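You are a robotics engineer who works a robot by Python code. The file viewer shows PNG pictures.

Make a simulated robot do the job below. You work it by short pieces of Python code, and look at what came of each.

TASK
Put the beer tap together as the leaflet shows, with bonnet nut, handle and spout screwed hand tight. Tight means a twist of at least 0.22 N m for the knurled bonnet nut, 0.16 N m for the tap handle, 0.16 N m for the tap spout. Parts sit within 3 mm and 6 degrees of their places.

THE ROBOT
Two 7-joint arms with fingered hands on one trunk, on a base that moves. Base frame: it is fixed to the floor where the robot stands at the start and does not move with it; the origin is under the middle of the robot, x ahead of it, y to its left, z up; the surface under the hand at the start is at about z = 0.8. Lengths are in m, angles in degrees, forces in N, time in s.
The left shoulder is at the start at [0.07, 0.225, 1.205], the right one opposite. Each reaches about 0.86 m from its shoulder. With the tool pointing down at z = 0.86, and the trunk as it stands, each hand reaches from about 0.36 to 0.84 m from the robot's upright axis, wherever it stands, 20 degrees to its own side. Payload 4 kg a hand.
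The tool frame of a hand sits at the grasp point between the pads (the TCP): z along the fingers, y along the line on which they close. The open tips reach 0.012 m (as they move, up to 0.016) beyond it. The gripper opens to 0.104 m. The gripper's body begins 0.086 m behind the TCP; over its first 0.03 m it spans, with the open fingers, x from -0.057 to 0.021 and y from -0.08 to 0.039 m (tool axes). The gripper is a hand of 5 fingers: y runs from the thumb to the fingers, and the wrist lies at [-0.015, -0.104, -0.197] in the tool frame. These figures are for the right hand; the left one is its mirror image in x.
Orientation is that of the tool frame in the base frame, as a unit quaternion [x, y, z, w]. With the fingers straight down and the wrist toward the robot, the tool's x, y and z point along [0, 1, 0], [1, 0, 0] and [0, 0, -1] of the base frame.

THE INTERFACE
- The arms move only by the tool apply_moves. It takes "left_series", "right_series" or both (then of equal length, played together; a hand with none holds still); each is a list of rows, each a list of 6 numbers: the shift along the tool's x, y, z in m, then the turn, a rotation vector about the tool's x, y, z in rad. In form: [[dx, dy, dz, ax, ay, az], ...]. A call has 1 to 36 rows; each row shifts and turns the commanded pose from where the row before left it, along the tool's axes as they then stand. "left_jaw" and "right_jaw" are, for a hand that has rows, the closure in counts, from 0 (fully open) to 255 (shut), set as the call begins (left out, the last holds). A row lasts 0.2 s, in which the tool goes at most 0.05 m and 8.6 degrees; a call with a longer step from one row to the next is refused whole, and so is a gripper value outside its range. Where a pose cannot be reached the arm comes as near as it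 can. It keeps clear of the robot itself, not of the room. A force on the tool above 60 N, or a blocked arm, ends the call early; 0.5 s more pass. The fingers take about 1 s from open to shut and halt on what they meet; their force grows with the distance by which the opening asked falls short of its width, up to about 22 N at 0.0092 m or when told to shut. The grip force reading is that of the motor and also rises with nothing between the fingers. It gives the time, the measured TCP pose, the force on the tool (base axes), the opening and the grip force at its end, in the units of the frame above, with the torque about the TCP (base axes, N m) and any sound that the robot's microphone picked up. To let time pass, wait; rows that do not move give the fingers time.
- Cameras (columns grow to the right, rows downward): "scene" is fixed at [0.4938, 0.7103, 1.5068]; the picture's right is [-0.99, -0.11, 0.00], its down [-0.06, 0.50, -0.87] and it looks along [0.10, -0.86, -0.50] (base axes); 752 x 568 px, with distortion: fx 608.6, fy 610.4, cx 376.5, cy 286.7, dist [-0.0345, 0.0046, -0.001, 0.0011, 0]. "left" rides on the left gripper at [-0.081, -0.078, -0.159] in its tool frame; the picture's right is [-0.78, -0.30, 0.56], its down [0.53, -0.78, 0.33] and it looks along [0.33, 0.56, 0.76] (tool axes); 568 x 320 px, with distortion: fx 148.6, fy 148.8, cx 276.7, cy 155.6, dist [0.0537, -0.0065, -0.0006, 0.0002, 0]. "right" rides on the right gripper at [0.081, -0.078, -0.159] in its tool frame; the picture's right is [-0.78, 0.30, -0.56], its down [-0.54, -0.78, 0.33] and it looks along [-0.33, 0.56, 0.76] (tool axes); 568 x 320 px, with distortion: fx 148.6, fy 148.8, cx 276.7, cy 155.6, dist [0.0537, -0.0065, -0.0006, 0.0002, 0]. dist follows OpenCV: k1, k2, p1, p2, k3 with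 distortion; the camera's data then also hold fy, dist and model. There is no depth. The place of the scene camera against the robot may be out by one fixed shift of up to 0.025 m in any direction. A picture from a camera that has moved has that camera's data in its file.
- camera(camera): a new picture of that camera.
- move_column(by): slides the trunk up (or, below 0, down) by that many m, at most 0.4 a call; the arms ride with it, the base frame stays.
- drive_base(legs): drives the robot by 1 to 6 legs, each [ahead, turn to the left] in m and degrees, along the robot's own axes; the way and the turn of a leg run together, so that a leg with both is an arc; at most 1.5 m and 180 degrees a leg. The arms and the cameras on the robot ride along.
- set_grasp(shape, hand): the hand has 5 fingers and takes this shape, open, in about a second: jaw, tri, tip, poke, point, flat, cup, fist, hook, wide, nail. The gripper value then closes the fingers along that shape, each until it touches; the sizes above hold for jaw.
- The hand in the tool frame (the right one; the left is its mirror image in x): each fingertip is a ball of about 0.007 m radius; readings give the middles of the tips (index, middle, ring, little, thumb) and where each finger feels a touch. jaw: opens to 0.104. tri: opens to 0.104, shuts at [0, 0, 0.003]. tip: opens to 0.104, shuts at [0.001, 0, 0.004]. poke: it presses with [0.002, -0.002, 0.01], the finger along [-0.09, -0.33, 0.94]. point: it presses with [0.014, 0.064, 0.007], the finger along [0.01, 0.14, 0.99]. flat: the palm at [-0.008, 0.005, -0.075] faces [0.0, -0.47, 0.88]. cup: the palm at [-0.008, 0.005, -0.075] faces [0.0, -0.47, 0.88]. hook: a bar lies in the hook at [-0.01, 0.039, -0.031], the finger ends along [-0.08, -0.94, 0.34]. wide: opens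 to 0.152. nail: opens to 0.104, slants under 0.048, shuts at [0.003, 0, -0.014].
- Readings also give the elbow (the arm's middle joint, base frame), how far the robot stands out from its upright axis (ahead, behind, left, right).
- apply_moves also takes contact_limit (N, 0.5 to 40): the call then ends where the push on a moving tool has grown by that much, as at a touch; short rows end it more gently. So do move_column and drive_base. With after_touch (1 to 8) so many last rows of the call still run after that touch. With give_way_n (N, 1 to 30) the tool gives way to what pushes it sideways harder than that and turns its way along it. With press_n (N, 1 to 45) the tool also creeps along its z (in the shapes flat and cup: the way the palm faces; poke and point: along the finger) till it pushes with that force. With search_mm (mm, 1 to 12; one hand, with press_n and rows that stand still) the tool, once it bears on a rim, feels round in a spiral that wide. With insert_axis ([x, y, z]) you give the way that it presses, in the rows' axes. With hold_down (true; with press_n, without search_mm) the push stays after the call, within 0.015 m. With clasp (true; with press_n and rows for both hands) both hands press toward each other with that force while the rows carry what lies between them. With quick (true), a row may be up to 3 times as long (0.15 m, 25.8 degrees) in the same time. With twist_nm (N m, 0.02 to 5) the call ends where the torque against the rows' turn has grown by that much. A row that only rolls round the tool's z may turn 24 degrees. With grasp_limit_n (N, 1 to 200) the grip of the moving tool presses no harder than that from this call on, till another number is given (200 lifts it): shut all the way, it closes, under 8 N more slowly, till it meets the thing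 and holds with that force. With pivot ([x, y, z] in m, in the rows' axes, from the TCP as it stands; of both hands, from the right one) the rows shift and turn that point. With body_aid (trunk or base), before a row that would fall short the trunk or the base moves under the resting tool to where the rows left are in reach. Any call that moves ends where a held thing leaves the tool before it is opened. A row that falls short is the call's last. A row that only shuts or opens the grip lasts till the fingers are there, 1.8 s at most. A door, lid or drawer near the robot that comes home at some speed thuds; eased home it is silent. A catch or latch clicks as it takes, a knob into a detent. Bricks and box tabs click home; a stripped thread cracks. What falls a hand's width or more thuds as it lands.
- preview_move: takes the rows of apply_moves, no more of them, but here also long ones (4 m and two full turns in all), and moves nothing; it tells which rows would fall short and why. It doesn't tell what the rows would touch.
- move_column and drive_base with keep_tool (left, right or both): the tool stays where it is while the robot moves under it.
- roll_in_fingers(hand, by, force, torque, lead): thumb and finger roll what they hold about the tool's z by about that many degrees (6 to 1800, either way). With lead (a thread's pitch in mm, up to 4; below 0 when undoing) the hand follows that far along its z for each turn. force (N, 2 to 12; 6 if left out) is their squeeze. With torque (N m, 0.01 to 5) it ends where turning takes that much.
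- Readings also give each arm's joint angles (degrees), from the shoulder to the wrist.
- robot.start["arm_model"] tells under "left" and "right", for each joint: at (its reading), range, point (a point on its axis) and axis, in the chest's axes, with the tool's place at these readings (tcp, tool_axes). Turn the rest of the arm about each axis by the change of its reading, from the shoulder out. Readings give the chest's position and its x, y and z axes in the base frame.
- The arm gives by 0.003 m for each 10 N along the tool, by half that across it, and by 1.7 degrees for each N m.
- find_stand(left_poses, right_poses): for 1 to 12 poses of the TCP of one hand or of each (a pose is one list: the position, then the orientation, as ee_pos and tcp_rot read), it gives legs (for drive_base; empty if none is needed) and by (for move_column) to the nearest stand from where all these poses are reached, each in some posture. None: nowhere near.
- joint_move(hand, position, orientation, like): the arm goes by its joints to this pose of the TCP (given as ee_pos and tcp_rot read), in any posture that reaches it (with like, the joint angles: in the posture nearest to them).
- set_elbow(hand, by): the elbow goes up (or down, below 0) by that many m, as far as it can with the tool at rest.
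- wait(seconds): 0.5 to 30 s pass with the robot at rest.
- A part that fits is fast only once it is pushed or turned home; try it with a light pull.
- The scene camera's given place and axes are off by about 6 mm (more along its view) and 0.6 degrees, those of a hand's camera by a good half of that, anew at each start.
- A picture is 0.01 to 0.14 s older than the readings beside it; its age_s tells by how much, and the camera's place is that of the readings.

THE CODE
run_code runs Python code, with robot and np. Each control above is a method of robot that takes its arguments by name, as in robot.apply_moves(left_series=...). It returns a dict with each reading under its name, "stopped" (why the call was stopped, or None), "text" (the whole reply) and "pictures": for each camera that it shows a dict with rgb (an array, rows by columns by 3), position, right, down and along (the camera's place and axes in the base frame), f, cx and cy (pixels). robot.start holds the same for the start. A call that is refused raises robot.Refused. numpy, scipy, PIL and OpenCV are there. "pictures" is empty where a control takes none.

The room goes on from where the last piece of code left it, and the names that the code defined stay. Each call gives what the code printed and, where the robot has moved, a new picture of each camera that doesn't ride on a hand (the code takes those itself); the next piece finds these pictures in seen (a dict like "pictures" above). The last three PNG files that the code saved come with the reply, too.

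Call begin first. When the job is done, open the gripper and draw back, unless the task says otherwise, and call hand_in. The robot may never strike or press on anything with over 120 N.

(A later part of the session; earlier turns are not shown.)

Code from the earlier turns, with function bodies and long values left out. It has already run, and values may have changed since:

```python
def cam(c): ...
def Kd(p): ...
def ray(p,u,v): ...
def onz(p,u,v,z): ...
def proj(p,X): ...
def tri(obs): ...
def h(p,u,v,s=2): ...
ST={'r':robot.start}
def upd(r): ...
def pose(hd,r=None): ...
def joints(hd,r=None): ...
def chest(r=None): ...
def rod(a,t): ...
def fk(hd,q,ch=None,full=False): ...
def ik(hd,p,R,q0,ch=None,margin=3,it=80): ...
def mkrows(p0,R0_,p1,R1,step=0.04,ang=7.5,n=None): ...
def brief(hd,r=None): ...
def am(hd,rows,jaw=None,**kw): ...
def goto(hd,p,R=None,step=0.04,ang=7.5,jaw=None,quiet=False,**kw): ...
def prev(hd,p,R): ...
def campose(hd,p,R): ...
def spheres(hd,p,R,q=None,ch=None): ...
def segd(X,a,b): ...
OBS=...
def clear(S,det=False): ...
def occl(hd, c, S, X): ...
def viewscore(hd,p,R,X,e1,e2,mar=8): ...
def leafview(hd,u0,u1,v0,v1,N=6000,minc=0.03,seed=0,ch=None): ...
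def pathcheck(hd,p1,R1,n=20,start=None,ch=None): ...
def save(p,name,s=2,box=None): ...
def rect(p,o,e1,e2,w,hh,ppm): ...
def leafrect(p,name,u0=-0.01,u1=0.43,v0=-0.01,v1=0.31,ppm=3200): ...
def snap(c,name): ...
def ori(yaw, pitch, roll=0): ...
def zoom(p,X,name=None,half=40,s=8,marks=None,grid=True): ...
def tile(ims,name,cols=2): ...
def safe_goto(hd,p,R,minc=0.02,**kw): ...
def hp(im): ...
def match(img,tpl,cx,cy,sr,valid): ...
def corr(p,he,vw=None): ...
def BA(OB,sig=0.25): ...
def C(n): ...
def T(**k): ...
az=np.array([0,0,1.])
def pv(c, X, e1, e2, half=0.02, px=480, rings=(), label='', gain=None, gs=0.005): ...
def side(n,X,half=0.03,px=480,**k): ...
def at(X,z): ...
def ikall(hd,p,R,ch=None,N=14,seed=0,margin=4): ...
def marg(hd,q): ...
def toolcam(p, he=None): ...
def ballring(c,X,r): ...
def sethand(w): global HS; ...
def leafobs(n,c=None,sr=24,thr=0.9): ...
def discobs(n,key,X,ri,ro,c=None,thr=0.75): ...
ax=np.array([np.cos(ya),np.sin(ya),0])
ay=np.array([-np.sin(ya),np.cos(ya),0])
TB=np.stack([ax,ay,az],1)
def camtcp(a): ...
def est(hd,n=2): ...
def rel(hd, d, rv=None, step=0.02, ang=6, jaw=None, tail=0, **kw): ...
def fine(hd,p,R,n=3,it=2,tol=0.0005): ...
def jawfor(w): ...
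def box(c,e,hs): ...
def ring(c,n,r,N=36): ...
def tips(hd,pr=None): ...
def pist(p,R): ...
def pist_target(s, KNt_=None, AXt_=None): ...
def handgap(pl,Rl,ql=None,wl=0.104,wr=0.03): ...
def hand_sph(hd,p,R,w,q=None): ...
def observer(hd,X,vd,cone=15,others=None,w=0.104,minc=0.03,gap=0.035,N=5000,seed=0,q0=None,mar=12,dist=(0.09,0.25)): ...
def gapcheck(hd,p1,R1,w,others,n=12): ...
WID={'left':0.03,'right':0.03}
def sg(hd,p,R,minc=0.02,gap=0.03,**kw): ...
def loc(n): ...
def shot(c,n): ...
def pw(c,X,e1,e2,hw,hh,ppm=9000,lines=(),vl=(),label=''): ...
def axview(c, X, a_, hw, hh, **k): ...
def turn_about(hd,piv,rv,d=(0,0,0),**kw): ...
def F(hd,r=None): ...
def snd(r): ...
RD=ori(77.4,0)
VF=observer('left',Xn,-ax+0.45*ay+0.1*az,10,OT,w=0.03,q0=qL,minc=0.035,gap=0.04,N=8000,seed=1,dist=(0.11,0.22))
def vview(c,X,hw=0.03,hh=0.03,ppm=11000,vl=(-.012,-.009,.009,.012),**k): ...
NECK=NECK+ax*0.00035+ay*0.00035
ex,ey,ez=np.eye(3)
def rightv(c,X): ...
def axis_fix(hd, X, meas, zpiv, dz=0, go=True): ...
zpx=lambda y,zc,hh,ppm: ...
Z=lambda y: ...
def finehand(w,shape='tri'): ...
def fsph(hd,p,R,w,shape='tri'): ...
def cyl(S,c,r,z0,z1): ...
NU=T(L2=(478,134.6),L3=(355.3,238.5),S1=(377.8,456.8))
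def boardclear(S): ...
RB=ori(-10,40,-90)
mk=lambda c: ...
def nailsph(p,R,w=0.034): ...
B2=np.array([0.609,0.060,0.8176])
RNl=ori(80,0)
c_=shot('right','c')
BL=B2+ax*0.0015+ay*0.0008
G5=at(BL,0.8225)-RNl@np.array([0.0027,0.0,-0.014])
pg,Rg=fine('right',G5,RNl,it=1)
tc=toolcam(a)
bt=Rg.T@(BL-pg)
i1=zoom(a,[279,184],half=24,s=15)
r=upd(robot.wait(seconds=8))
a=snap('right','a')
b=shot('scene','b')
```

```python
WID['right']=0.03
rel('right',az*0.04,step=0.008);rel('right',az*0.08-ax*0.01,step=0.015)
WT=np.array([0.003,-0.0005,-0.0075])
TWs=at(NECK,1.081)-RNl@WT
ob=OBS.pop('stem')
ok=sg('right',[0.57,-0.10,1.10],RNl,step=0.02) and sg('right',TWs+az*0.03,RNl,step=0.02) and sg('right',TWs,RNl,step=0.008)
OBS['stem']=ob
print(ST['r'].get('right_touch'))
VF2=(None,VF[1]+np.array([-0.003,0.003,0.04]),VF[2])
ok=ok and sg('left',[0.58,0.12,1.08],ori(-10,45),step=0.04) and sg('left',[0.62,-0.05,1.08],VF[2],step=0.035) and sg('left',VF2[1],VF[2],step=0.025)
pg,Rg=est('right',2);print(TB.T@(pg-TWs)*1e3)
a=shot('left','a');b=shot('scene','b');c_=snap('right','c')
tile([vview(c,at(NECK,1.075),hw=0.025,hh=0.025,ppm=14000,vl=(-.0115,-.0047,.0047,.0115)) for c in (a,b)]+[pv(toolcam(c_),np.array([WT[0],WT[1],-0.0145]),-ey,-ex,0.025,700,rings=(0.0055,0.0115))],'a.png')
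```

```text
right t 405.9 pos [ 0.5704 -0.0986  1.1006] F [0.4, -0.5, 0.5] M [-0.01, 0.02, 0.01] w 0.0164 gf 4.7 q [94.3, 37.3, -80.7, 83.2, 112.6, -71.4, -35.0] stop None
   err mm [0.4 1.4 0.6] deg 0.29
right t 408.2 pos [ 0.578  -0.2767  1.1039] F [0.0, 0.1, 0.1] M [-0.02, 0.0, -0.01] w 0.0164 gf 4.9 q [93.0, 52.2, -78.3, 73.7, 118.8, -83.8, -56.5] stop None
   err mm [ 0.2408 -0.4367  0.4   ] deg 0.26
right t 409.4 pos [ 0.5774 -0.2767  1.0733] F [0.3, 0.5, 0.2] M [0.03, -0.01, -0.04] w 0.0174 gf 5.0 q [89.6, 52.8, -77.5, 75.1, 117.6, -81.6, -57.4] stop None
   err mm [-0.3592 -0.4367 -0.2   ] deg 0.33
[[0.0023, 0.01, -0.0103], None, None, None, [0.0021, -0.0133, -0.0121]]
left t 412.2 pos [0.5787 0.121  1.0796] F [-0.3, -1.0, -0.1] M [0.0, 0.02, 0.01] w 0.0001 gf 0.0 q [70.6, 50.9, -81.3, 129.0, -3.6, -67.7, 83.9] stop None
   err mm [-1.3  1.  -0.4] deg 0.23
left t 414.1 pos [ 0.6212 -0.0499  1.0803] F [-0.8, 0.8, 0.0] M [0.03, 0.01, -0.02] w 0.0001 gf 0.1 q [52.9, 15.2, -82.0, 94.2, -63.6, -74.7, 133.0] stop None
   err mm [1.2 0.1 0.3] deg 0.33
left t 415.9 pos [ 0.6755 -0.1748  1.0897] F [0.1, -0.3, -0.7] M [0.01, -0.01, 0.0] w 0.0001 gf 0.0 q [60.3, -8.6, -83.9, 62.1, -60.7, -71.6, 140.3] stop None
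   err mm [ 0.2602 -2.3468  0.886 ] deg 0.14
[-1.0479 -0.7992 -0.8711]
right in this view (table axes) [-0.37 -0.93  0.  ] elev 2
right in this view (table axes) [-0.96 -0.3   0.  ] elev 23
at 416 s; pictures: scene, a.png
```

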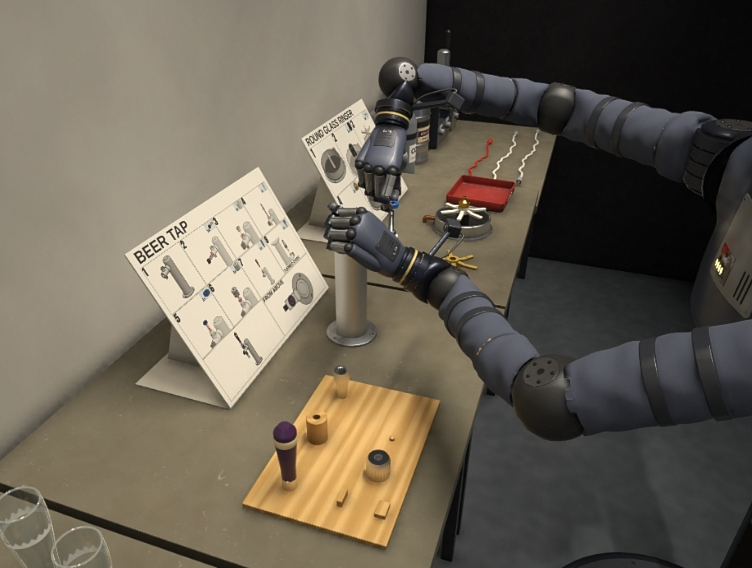

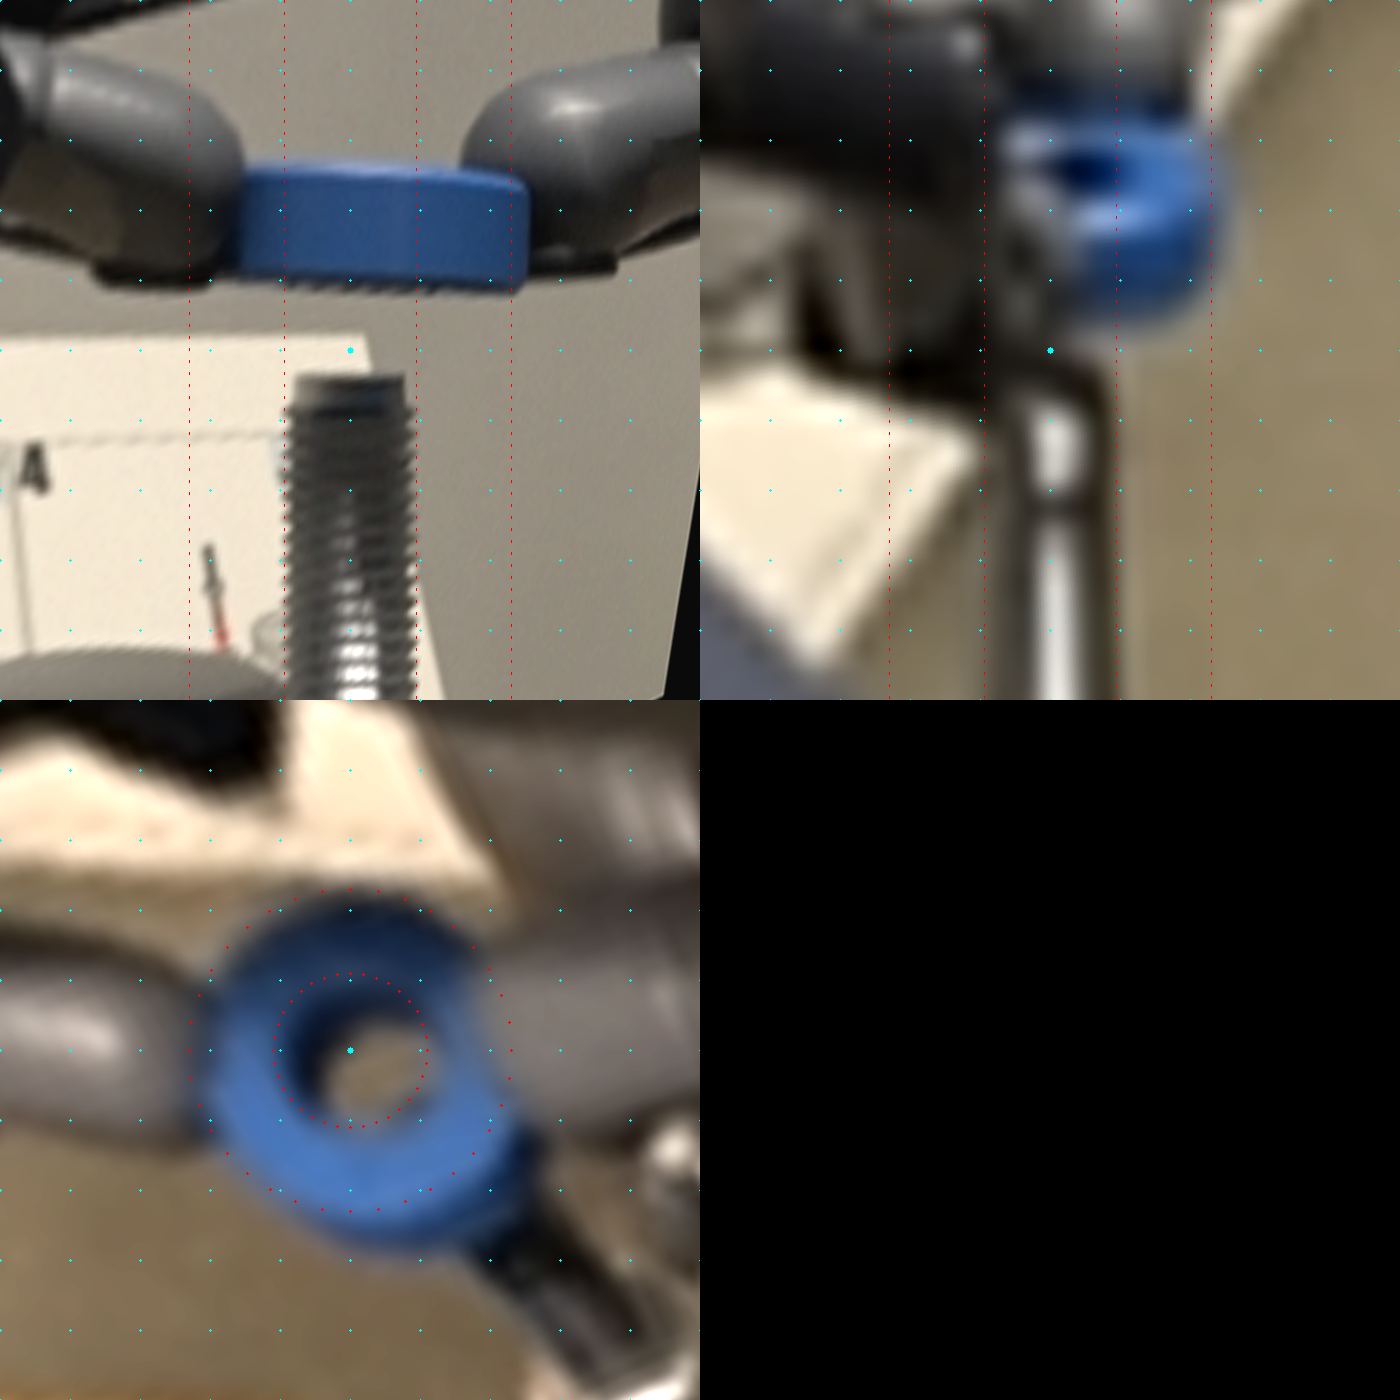

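```python
turn_about('right',at(NECK,1.083),-ax*np.radians(2.0),d=ax*0.0009+ay*0.001-az*0.003,step=0.002,tail=1)
a=shot('left','a');b=shot('scene','b')
ims=[vview(c,at(NECK,1.075),hw=0.025,hh=0.025,ppm=9600,vl=(-.0115,-.0047,.0047,.0115)) for c in (a,b)]
r=rel('right',-az*0.008,step=0.001,contact_limit=1.8);brief('right');print(F('right'),r.get('right_touch'))
a=shot('left','a');ims.append(vview(a,at(NECK,1.075),hw=0.025,hh=0.025,ppm=9600,vl=(-.0115,-.0047,.0047,.0115)))
tile(ims,'a.png',3)
```

```text
right in this view (table axes) [-0.38 -0.93  0.  ] elev 2
right in this view (table axes) [-0.96 -0.3   0.  ] elev 23
right t 419.4 pos [ 0.5778 -0.2764  1.0629] F [0.1, 0.5, 0.3] M [-0.01, 0.07, 0.04] w 0.0174 gf 4.9 q [89.3, 52.5, -78.0, 75.5, 116.0, -81.3, -56.6] stop None
[-0.01  0.51  0.3 ] [[0.0017, 0.0103, -0.0109], None, None, None, [0.002, -0.013, -0.0113]]
right in this view (table axes) [-0.37 -0.93  0.  ] elev 2
at 419 s; pictures: scene, a.png
```

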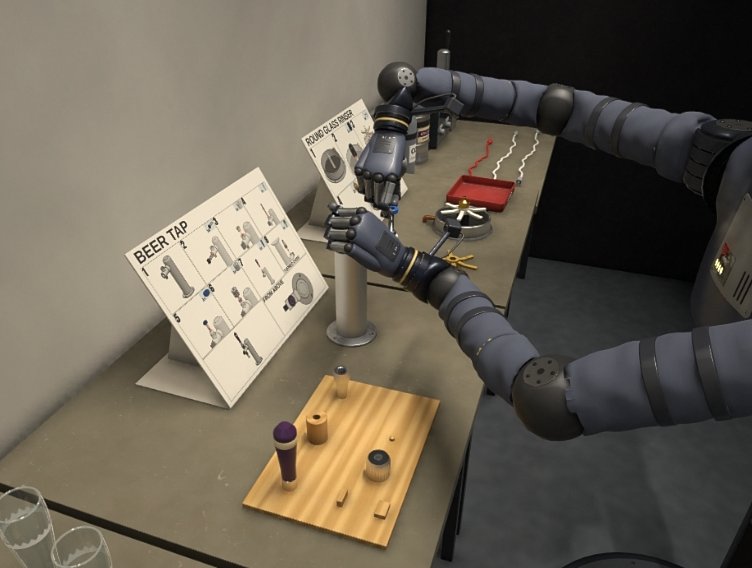

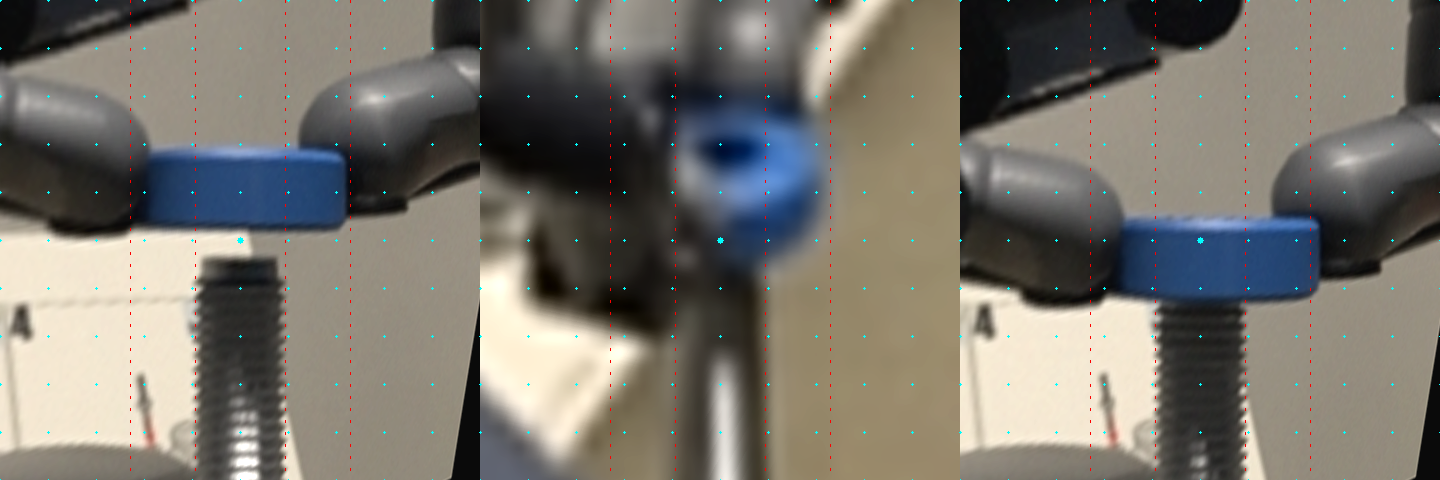

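```python
ims=[]
rel('right',ay*0.0006)
for d in [0.010,0.010,0.008,0.009]:
    r=rel('right',-az*d,step=0.001,contact_limit=2.0);brief('right');print(F('right'),r.get('right_touch'))
    a=shot('left','a');ims.append(vview(a,at(NECK,1.06),hw=0.02,hh=0.04,ppm=9000,vl=(-.0115,-.0047,.0047,.0115)))
    if r['stopped']: break
tile(ims,'a.png',4)
```

```text
right t 422.5 pos [ 0.5769 -0.2772  1.0516] F [0.5, -0.2, 0.6] M [-0.02, 0.01, 0.01] w 0.0174 gf 4.5 q [88.2, 52.8, -78.9, 76.1, 115.9, -79.6, -57.2] stop None
[ 0.53 -0.09  0.6 ] [[0.0022, 0.0103, -0.0112], None, None, None, [0.0032, -0.014, -0.0124]]
right in this view (table axes) [-0.37 -0.93  0.  ] elev 10
right t 425.1 pos [ 0.5796 -0.2774  1.0424] F [-0.7, 0.9, -0.1] M [0.01, -0.01, -0.01] w 0.0176 gf 4.9 q [87.1, 52.8, -78.9, 76.0, 115.6, -78.8, -57.9] stop None
[-0.88  0.73 -0.1 ] [[0.0018, 0.0094, -0.011], None, None, None, [0.002, -0.0131, -0.0122]]
right in this view (table axes) [-0.37 -0.93  0.  ] elev 10
right t 427.2 pos [ 0.5776 -0.2768  1.035 ] F [-0.4, 0.0, 0.5] M [-0.02, -0.01, -0.02] w 0.0176 gf 5.2 q [86.2, 53.0, -78.9, 76.4, 115.4, -78.0, -58.2] stop None
[-0.39 -0.09  0.5 ] [[0.0016, 0.0105, -0.011], None, None, None, [0.0021, -0.013, -0.0118]]
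right in this view (table axes) [-0.37 -0.93  0.  ] elev 10
right t 429.6 pos [ 0.5786 -0.2766  1.0272] F [-0.5, -0.6, 1.7] M [-0.03, -0.02, -0.01] w 0.0178 gf 5.0 q [85.4, 53.0, -78.8, 76.2, 115.2, -77.6, -58.7] stop stopped in row 9 (right hand): the force on the tool changed by as much as was asked; the commanded pose now lies on the row's line, as far along as the tool got
[-0.36 -0.69  1.7 ] [[0.0027, 0.0097, -0.0127], None, None, None, [0.0026, -0.0118, -0.0132]]
right in this view (table axes) [-0.37 -0.93  0.  ] elev 10
at 430 s; pictures: scene, a.png
```

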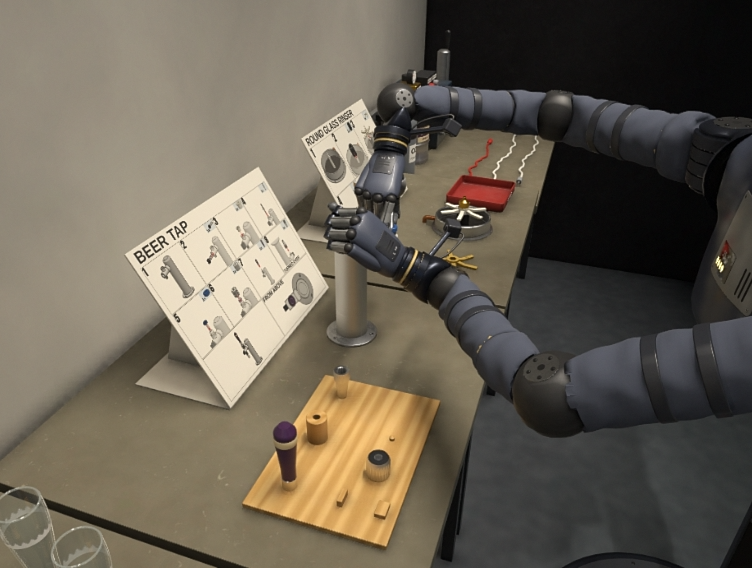

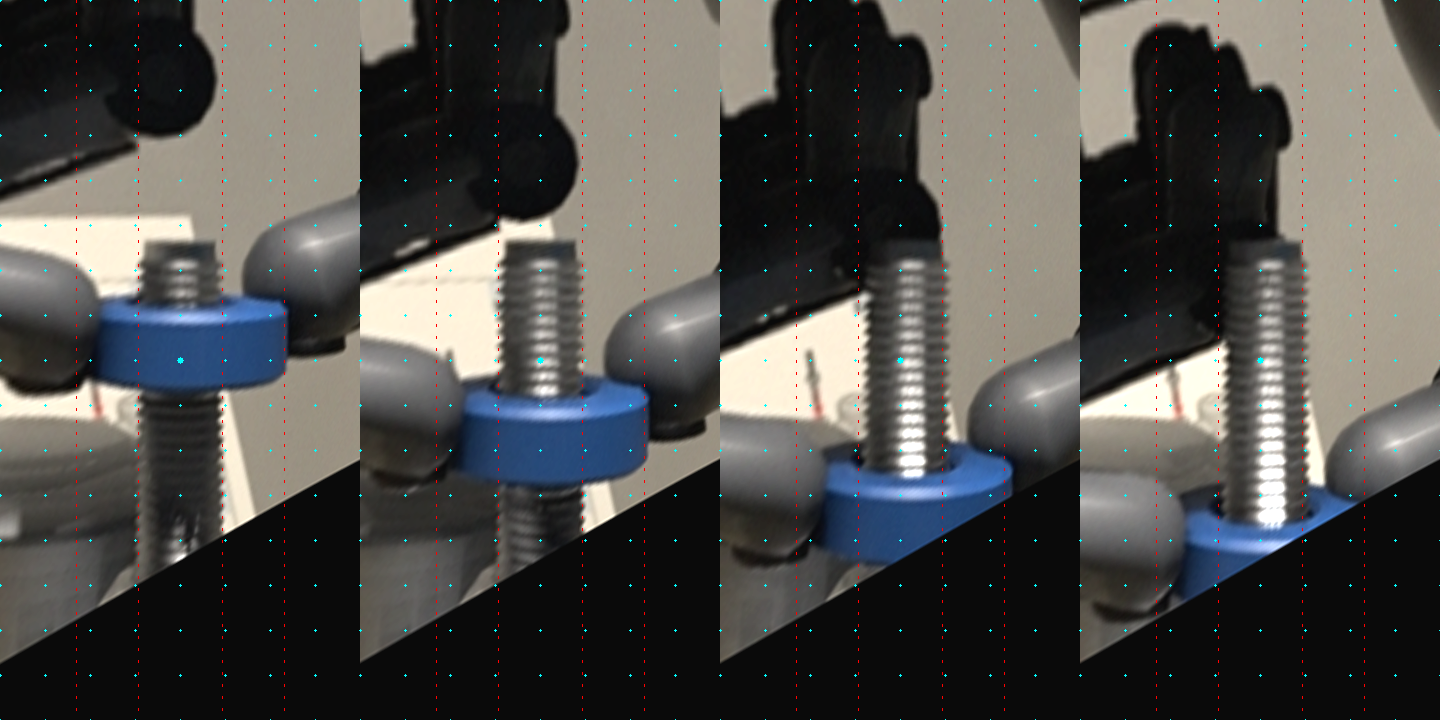

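```python
r=am('right',[[0]*6]*3,jaw=jawfor(0.036));brief('right')
rel('right',ax*0.003)
r=rel('right',az*0.03,step=0.004);r=rel('right',az*0.06,step=0.012)
sg('left',VF[1],VF[2],step=0.02)
a=shot('left','a');b=shot('scene','b')
tile([vview(c,NECK+az*0.022,hw=0.025,hh=0.04,ppm=12000,vl=(-.012,-.0047,.0047,.012)) for c in (a,b)],'a.png')
tile([vview(C(n),at(NU,0.83),hw=0.025,hh=0.03,ppm=9000,vl=(-.017,.017),label=n) for n in ['L8','L2','R14','R13','S1','L3']],'b.png',3)
```

```text
right t 431.2 pos [ 0.5787 -0.2768  1.0273] F [-0.1, -0.6, -0.6] M [0.01, 0.02, -0.02] w 0.0358 gf 0.0 q [85.4, 53.0, -78.8, 76.2, 115.2, -77.6, -58.7] stop None
left t 436.5 pos [ 0.6778 -0.1745  1.0491] F [-0.2, -0.4, 0.7] M [0.0, -0.01, 0.0] w 0.0001 gf 0.0 q [57.5, -11.0, -86.9, 53.9, -64.1, -72.0, 147.8] stop None
   err mm [-0.4398  0.9532  0.286 ] deg 0.17
right in this view (table axes) [-0.38 -0.93  0.  ] elev -3
right in this view (table axes) [-0.96 -0.3   0.  ] elev 25
right in this view (table axes) [ 0.7  -0.72  0.  ] elev 24
right in this view (table axes) [-0.41 -0.91  0.  ] elev 45
right in this view (table axes) [ 0.26 -0.96  0.  ] elev 41
right in this view (table axes) [ 0.93 -0.37  0.  ] elev 39
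right in this view (table axes) [-0.95 -0.31  0.  ] elev 47
right in this view (table axes) [ 0.77 -0.64  0.  ] elev 73
at 436 s; pictures: scene, a.png, b.png
```

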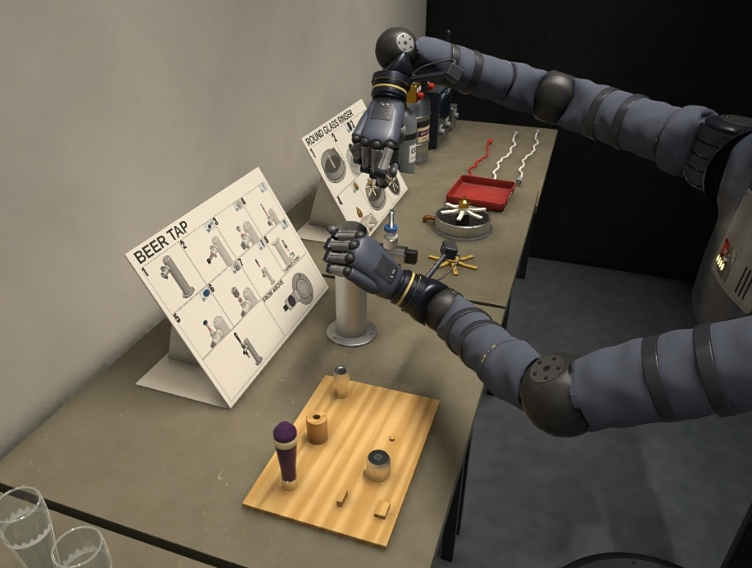

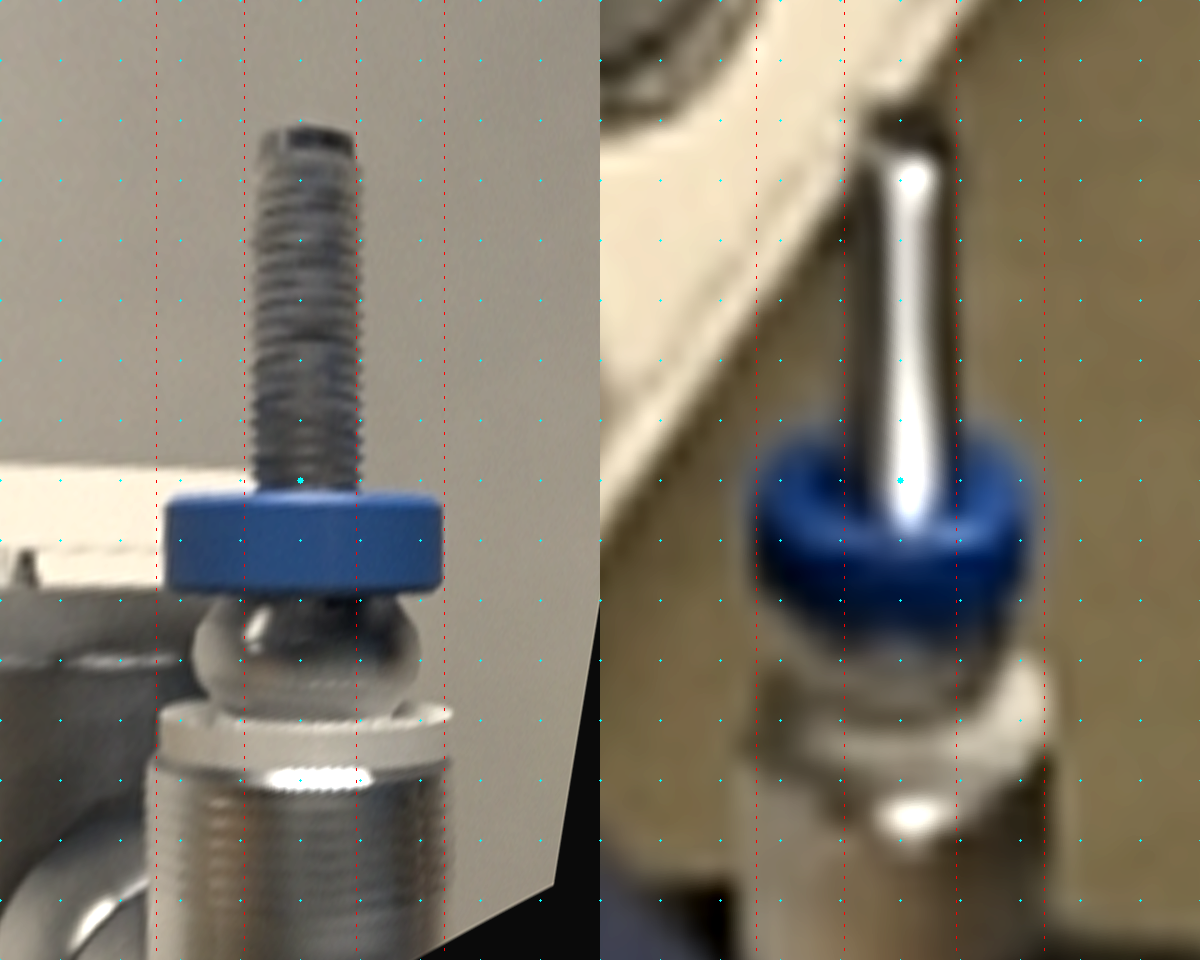

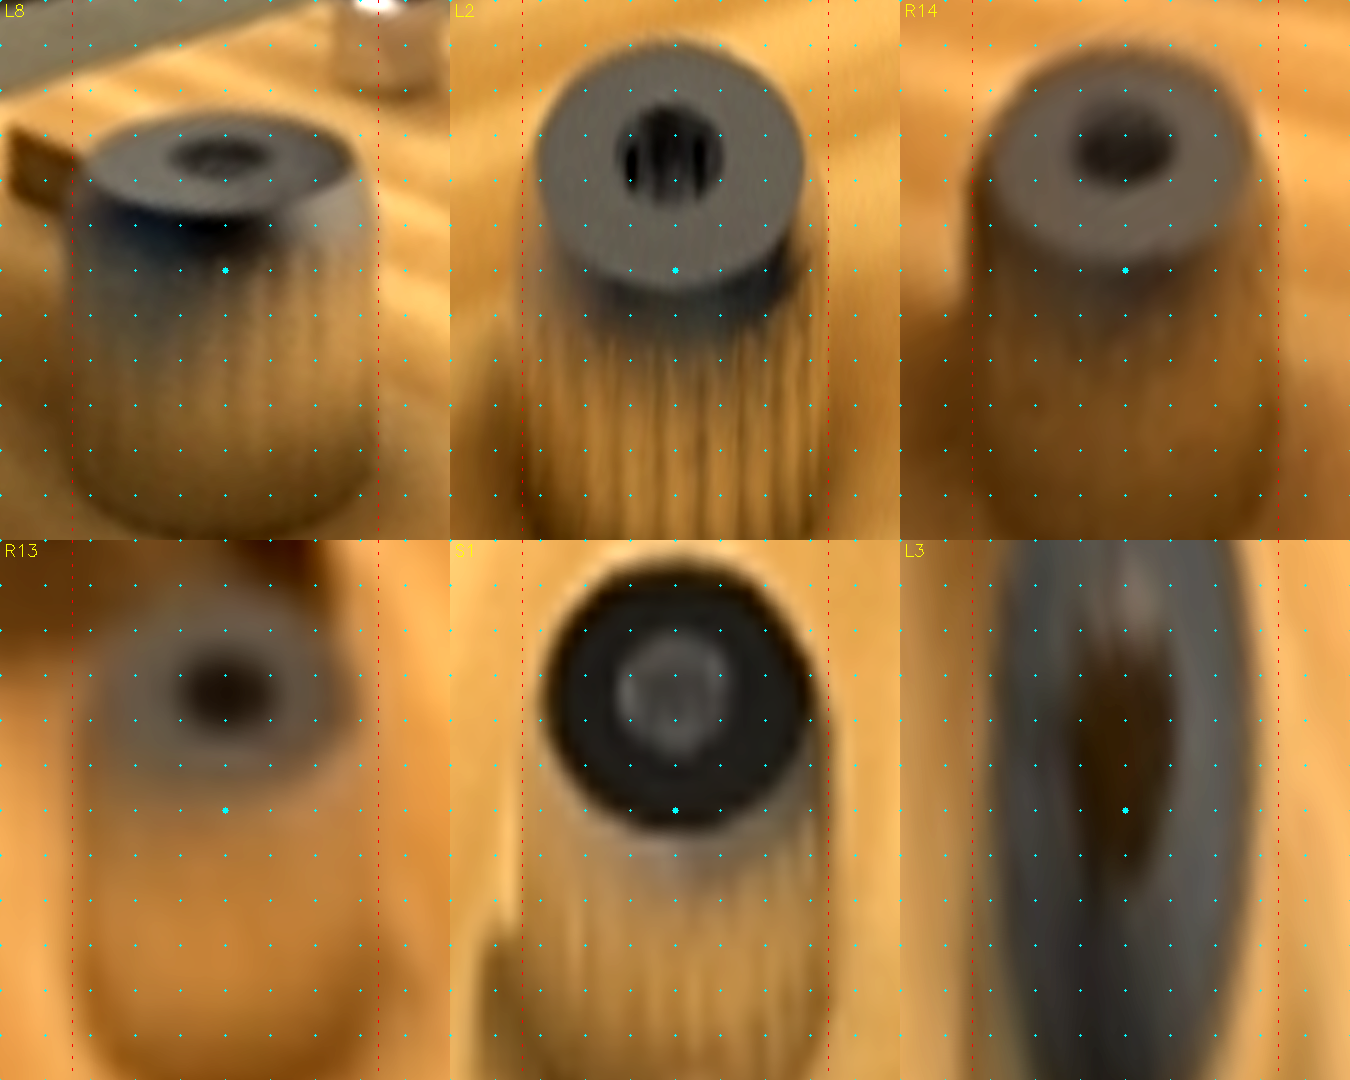

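```python
NU=NU+ay*0.0004
ok=sg('left',[0.62,-0.05,1.06],VF[2],step=0.035) and sg('left',[0.55,0.15,1.08],ori(-10,40),step=0.04) and sg('left',[0.52,0.40,1.02],ori(-10,25),step=0.04)
upd(robot.set_grasp(shape='tri',hand='right'));am('right',[[0]*6]*2,jaw=jawfor(0.05));WID['right']=0.05
NT=np.array([0.0003,0.0007,0.0035])   # nut axis in the tool frame, at the tips' height
G6=at(NU,0.831)-RD@NT
print({k:round(float(v)*1e3,1) for k,v in boardclear(fsph('right',G6,RD,0.05)).items()})
obn=OBS.pop('nut')
ok=ok and sg('right',[0.54,-0.10,1.12],RD,step=0.035) and sg('right',G6+az*0.12,RD,step=0.035) and sg('right',G6+az*0.03,RD,minc=0.012,step=0.015)
if ok:
    fine('right',G6+az*0.03,RD,it=1)
    r=rel('right',-az*0.03,step=0.005,contact_limit=3);brief('right')
    pg,Rg=fine('right',G6,RD,it=1)
    a=snap('right','a');tc=toolcam(a);nt=Rg.T@(NU-pg);print(nt)
    pv_=pv(tc,np.array([NT[0],NT[1],nt[2]]),-ey,-ex,0.035,700,rings=(0.006,0.015));tile([pv_],'a.png',1)
```

```text
left t 437.8 pos [ 0.6198 -0.0504  1.0606] F [0.9, 0.5, 0.2] M [0.05, -0.02, -0.03] w 0.0001 gf 0.0 q [54.4, 15.3, -87.1, 92.2, -62.9, -77.9, 137.0] stop None
   err mm [-0.2 -0.4  0.6] deg 0.23
left t 440.1 pos [0.5488 0.1502 1.0792] F [1.0, 0.0, 0.0] M [0.0, -0.03, 0.0] w 0.0001 gf 0.1 q [76.4, 58.8, -85.8, 134.8, 3.8, -66.3, 84.7] stop None
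   err mm [-1.2  0.2 -0.8] deg 0.15
left t 442.1 pos [0.521  0.399  1.0189] F [-0.6, 0.6, -0.2] M [0.03, 0.01, -0.02] w 0.0001 gf 0.1 q [72.3, 95.0, -83.6, 119.1, 49.7, -22.0, 41.2] stop None
   err mm [ 1.  -1.  -1.1] deg 0.28
{'handle': 49.7, 'holder': 61.0, 'nut': 7.7}
right t 446.4 pos [ 0.5392 -0.1005  1.1209] F [0.0, -0.1, 0.7] M [0.03, -0.01, 0.03] w 0.051 gf 0.1 q [95.7, 41.3, -78.5, 91.7, 111.1, -71.6, -26.5] stop None
   err mm [-0.8 -0.5  0.9] deg 0.26
right t 448.9 pos [0.5567 0.0717 0.9542] F [-1.1, 0.8, -0.1] M [0.0, 0.01, -0.01] w 0.0512 gf 0.1 q [82.8, 16.7, -89.0, 79.6, 94.0, -51.9, -18.0] stop None
   err mm [ 0.0906  0.7282 -0.3   ] deg 0.45
right t 451.1 pos [0.557  0.0703 0.865 ] F [0.3, 0.1, 0.6] M [0.02, 0.02, 0.01] w 0.0512 gf 0.0 q [73.8, 15.1, -91.6, 74.0, 90.9, -45.4, -24.3] stop None
   err mm [ 0.3906 -0.6718  0.5   ] deg 0.23
fine: left over (table axes) mm [-1.28  0.52  0.67] deg [-0.01  0.04 -0.18]
right t 455.4 pos [0.5564 0.071  0.8347] F [0.3, 0.1, -0.7] M [0.0, -0.01, -0.01] w 0.0512 gf 0.1 q [70.7, 13.6, -91.7, 70.6, 90.2, -43.7, -26.9] stop None
fine: left over (table axes) mm [-0.14  0.87  0.61] deg [ 0.16 -0.36  0.3 ]
[ 0.0005  0.0015 -0.009 ]
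at 458 s; pictures: scene, a.png
```

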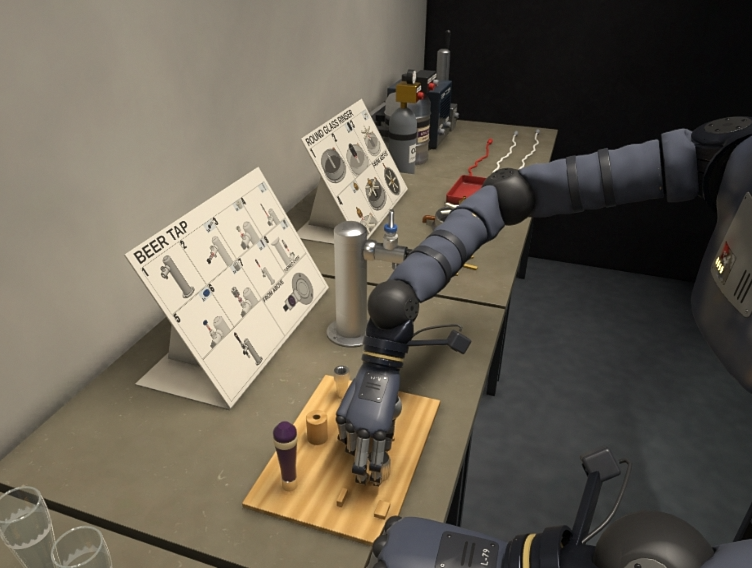

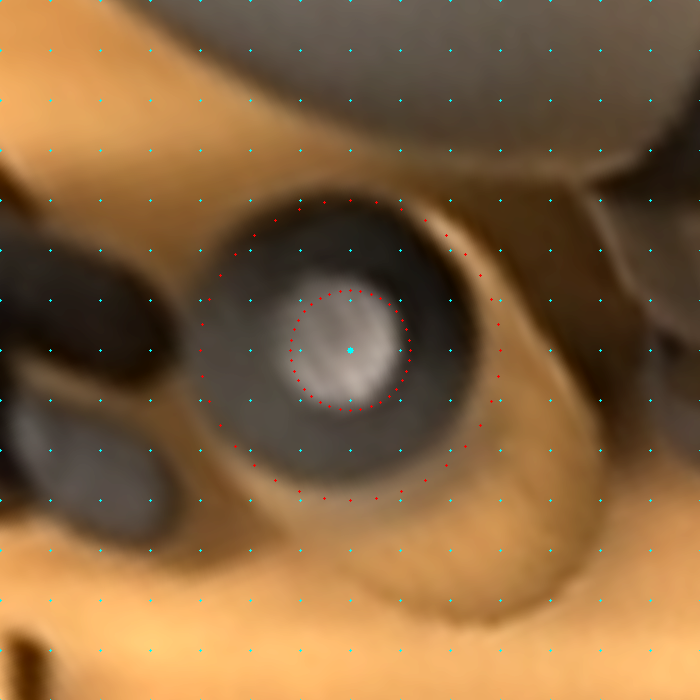

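```python
rel('right',ay*0.0012+ax*0.0007)
am('right',[[0]*6]*3,jaw=jawfor(0.040))
r=am('right',[[0]*6]*8,jaw=255,grasp_limit_n=6);r=am('right',[[0]*6]*5,jaw=255,grasp_limit_n=12);brief('right');print(r.get('right_touch'),r['right_fingertips'],F('right'))
pg,Rg=est('right',2);ntop=Rg.T@(NU-pg);print(ntop)
r=rel('right',az*0.012,step=0.003,contact_limit=5);r=rel('right',az*0.04,step=0.01,tail=2);brief('right');print(r.get('right_touch'),F('right'))
a=snap('right','a');tc=toolcam(a);i1=pv(tc,np.array([0,0,ntop[2]]),-ey,-ex,0.025,700,rings=(0.006,0.015))
WID['right']=0.034
RN0=ori(90,0)
TNu=at(NECK,1.073+0.008+0.033)-RN0@np.array([0,0.001,ntop[2]])
ok=sg('right',[0.55,0.04,1.0],RD,step=0.025) and sg('right',[0.55,-0.13,1.13],RD,step=0.025) and sg('right',TNu+az*0.025,RN0,step=0.025) and sg('right',TNu,RN0,step=0.01)
VF2=(None,VF[1]+np.array([-0.012,0.012,0.025]),VF[2])
ok=ok and sg('left',[0.58,0.12,1.08],ori(-10,45),step=0.04) and sg('left',[0.62,-0.05,1.07],VF[2],step=0.035) and sg('left',VF2[1],VF[2],step=0.025)
a=shot('left','a');b=shot('scene','b')
tile([vview(c,at(NECK,1.07),hw=0.03,hh=0.055,ppm=10000,vl=(-.017,-.0047,.0047,.017)) for c in (a,b)],'a.png');tile([i1],'b.png',1)
```

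```text
right t 463.1 pos [0.5568 0.0705 0.834 ] F [0.1, 0.3, -0.3] M [0.0, -0.04, -0.05] w 0.0282 gf 11.9 q [72.0, 13.5, -93.3, 70.6, 91.8, -43.1, -26.2] stop None
[[0.0078, 0.0157, 0.0039], [-0.0075, 0.0154, 0.0048], None, None, [0.0003, -0.0168, 0.0027]] [[0.0094, 0.0206, 0.004], [-0.0082, 0.0212, 0.0034], [-0.0255, -0.0038, -0.0643], [-0.0372, -0.0061, -0.0706], [-0.0005, -0.0215, 0.0034]] [-0.26 -0.32  0.26]
[ 0.0006  0.0005 -0.0082]
right t 466.4 pos [0.5556 0.0706 0.8871] F [0.1, 0.2, -0.9] M [-0.01, -0.02, -0.03] w 0.0269 gf 12.0 q [76.4, 15.4, -91.2, 75.5, 91.9, -47.3, -21.9] stop None
[[0.0076, 0.016, 0.0037], [-0.0068, 0.0155, 0.0044], None, None, [0.0011, -0.0175, 0.0027]] [ 0.4   0.29 -0.71]
right t 467.9 pos [0.5514 0.0406 1.0004] F [0.1, 0.4, -2.1] M [-0.01, -0.02, -0.01] w 0.0266 gf 11.8 q [87.3, 22.2, -87.6, 85.0, 97.9, -55.4, -18.0] stop None
   err mm [1.4 0.6 0.4] deg 0.37
right t 470.3 pos [ 0.5505 -0.1297  1.128 ] F [0.5, 0.0, -0.9] M [0.0, -0.02, 0.01] w 0.0266 gf 12.2 q [95.3, 43.2, -77.3, 88.6, 112.6, -74.3, -31.0] stop None
   err mm [ 0.5  0.3 -2. ] deg 0.14
right t 472.0 pos [ 0.5737 -0.2759  1.1336] F [0.7, 0.2, -1.4] M [0.03, 0.01, 0.02] w 0.0266 gf 12.2 q [94.3, 47.9, -74.0, 67.1, 120.0, -94.4, -63.9] stop None
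   err mm [-1.0179  1.3348  2.7933] deg 0.16
right t 473.0 pos [ 0.5747 -0.2781  1.1033] F [0.2, -0.9, -0.8] M [0.02, 0.0, -0.02] w 0.0266 gf 12.6 q [91.1, 48.7, -74.0, 68.2, 119.0, -92.0, -65.5] stop None
   err mm [-0.0179 -0.8652 -2.5067] deg 0.2
left t 475.1 pos [0.5808 0.1197 1.0796] F [0.4, 0.3, -0.4] M [0.03, -0.04, -0.01] w 0.0001 gf 0.1 q [74.3, 51.0, -86.0, 128.7, -4.0, -68.0, 86.9] stop None
   err mm [ 0.8 -0.3 -0.4] deg 0.61
left t 477.0 pos [ 0.6187 -0.051   1.0705] F [0.5, -0.1, -0.5] M [-0.01, 0.0, -0.03] w 0.0001 gf 0.0 q [53.7, 15.5, -84.7, 93.6, -63.6, -76.6, 134.9] stop None
   err mm [-1.3 -1.   0.5] deg 0.61
left t 478.4 pos [ 0.6648 -0.1633  1.0738] F [0.0, 0.4, 0.6] M [-0.02, -0.02, 0.0] w 0.0001 gf 0.1 q [57.6, -6.1, -83.7, 65.6, -62.6, -72.6, 140.1] stop None
   err mm [-1.4398  0.1532 -0.014 ] deg 0.47
right in this view (table axes) [-0.4  -0.92  0.  ] elev -2
right in this view (table axes) [-0.96 -0.3   0.  ] elev 23
at 478 s; pictures: scene, a.png, b.png
```

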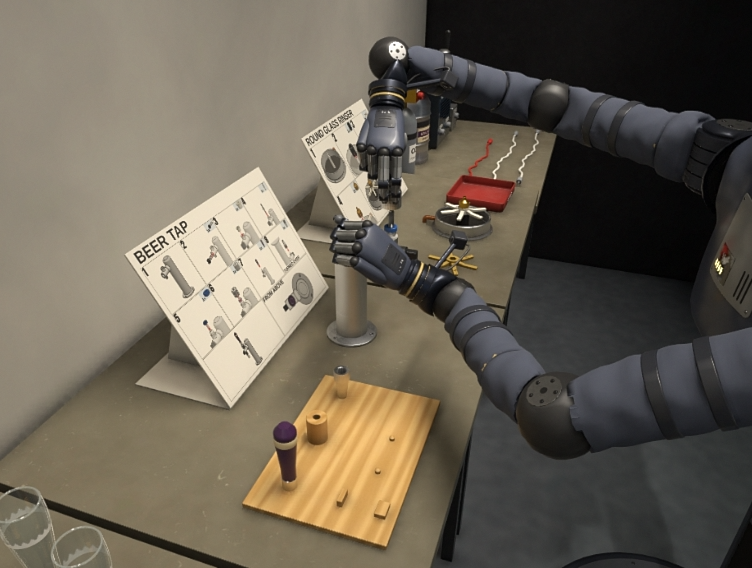

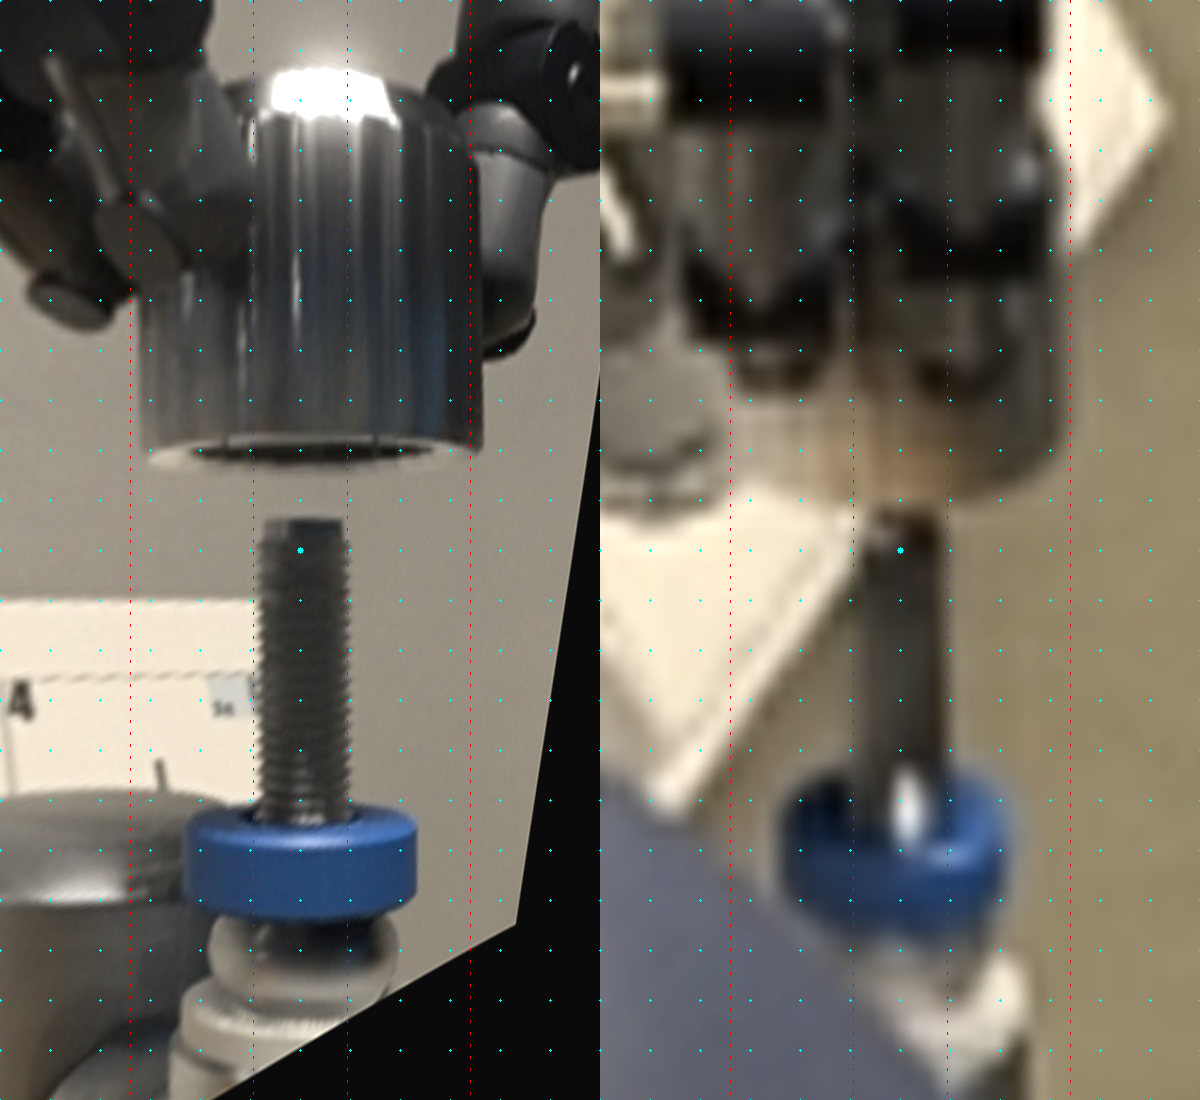

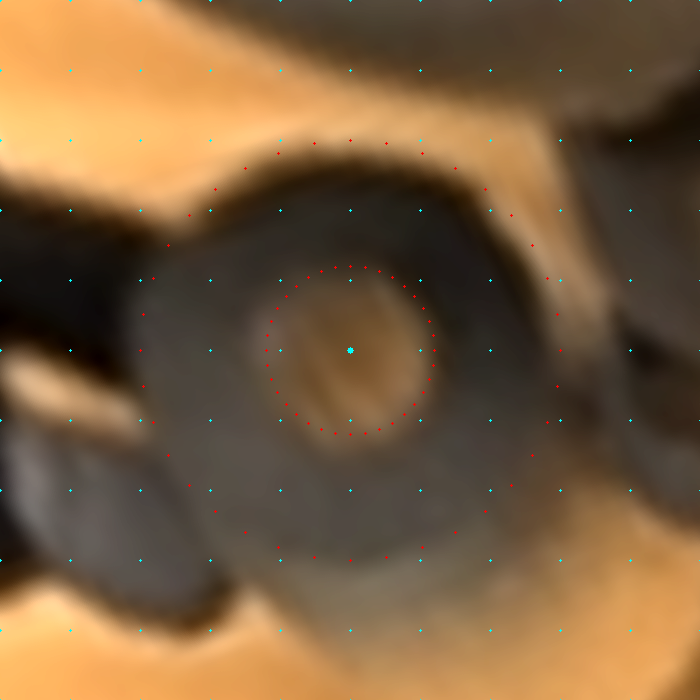

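```python
Z=lambda y:zpx(y,1.07,0.055,10000)
axis_fix('right',NECK,[(a,(Z(290),0.75),(Z(450),1.0)),(b,(Z(280),0.1),(Z(420),0.0))],1.08,dz=-0.004)
ims=[]
for d,st in [(0.02,0.004),(0.012,0.002),(0.014,0.002),(0.014,0.001)]:
    r=rel('right',-az*d,step=st,contact_limit=3);brief('right');print(F('right'))
    a=shot('left','a');ims.append(vview(a,at(NECK,1.055),hw=0.022,hh=0.045,ppm=8000,vl=(-.017,-.0047,.0047,.017)))
    if r['stopped']: break
tile(ims,'a.png',4)
```

```text
offset mm [ 0.42 -1.28  0.  ] lean of the top deg [-0.85  1.35  0.  ]
right t 480.9 pos [ 0.5757 -0.2789  1.0808] F [-1.5, 0.0, -1.4] M [-0.03, -0.01, 0.01] w 0.026 gf 11.5 q [88.2, 49.2, -73.1, 68.6, 119.2, -90.3, -66.9] stop None
[-1.46 -0.33 -1.4 ]
right in this view (table axes) [-0.41 -0.91  0.  ] elev 4
right t 482.7 pos [ 0.5766 -0.2783  1.0688] F [-0.1, -0.6, -1.0] M [0.02, -0.03, -0.02] w 0.0269 gf 12.6 q [86.8, 49.5, -73.1, 69.1, 118.9, -89.2, -67.5] stop None
[ 0.03 -0.61 -1.  ]
right in this view (table axes) [-0.41 -0.91  0.  ] elev 4
right t 484.7 pos [ 0.5756 -0.2779  1.054 ] F [0.5, 1.1, -0.6] M [0.0, 0.03, 0.02] w 0.0269 gf 12.0 q [85.2, 49.9, -73.0, 69.8, 118.5, -88.0, -68.1] stop None
[ 0.25  1.18 -0.6 ]
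right in this view (table axes) [-0.41 -0.91  0.  ] elev 4
right t 488.3 pos [ 0.5757 -0.2764  1.0432] F [-0.4, 0.2, 1.3] M [-0.01, 0.05, 0.02] w 0.0285 gf 12.2 q [83.9, 49.9, -72.9, 69.9, 118.0, -87.1, -68.8] stop stopped in row 15 (right hand): the force on the tool changed by as much as was asked; the commanded pose now lies on the row's line, as far along as the tool got
[-0.43  0.11  1.3 ]
right in this view (table axes) [-0.41 -0.91  0.  ] elev 4
at 488 s; pictures: scene, a.png
```

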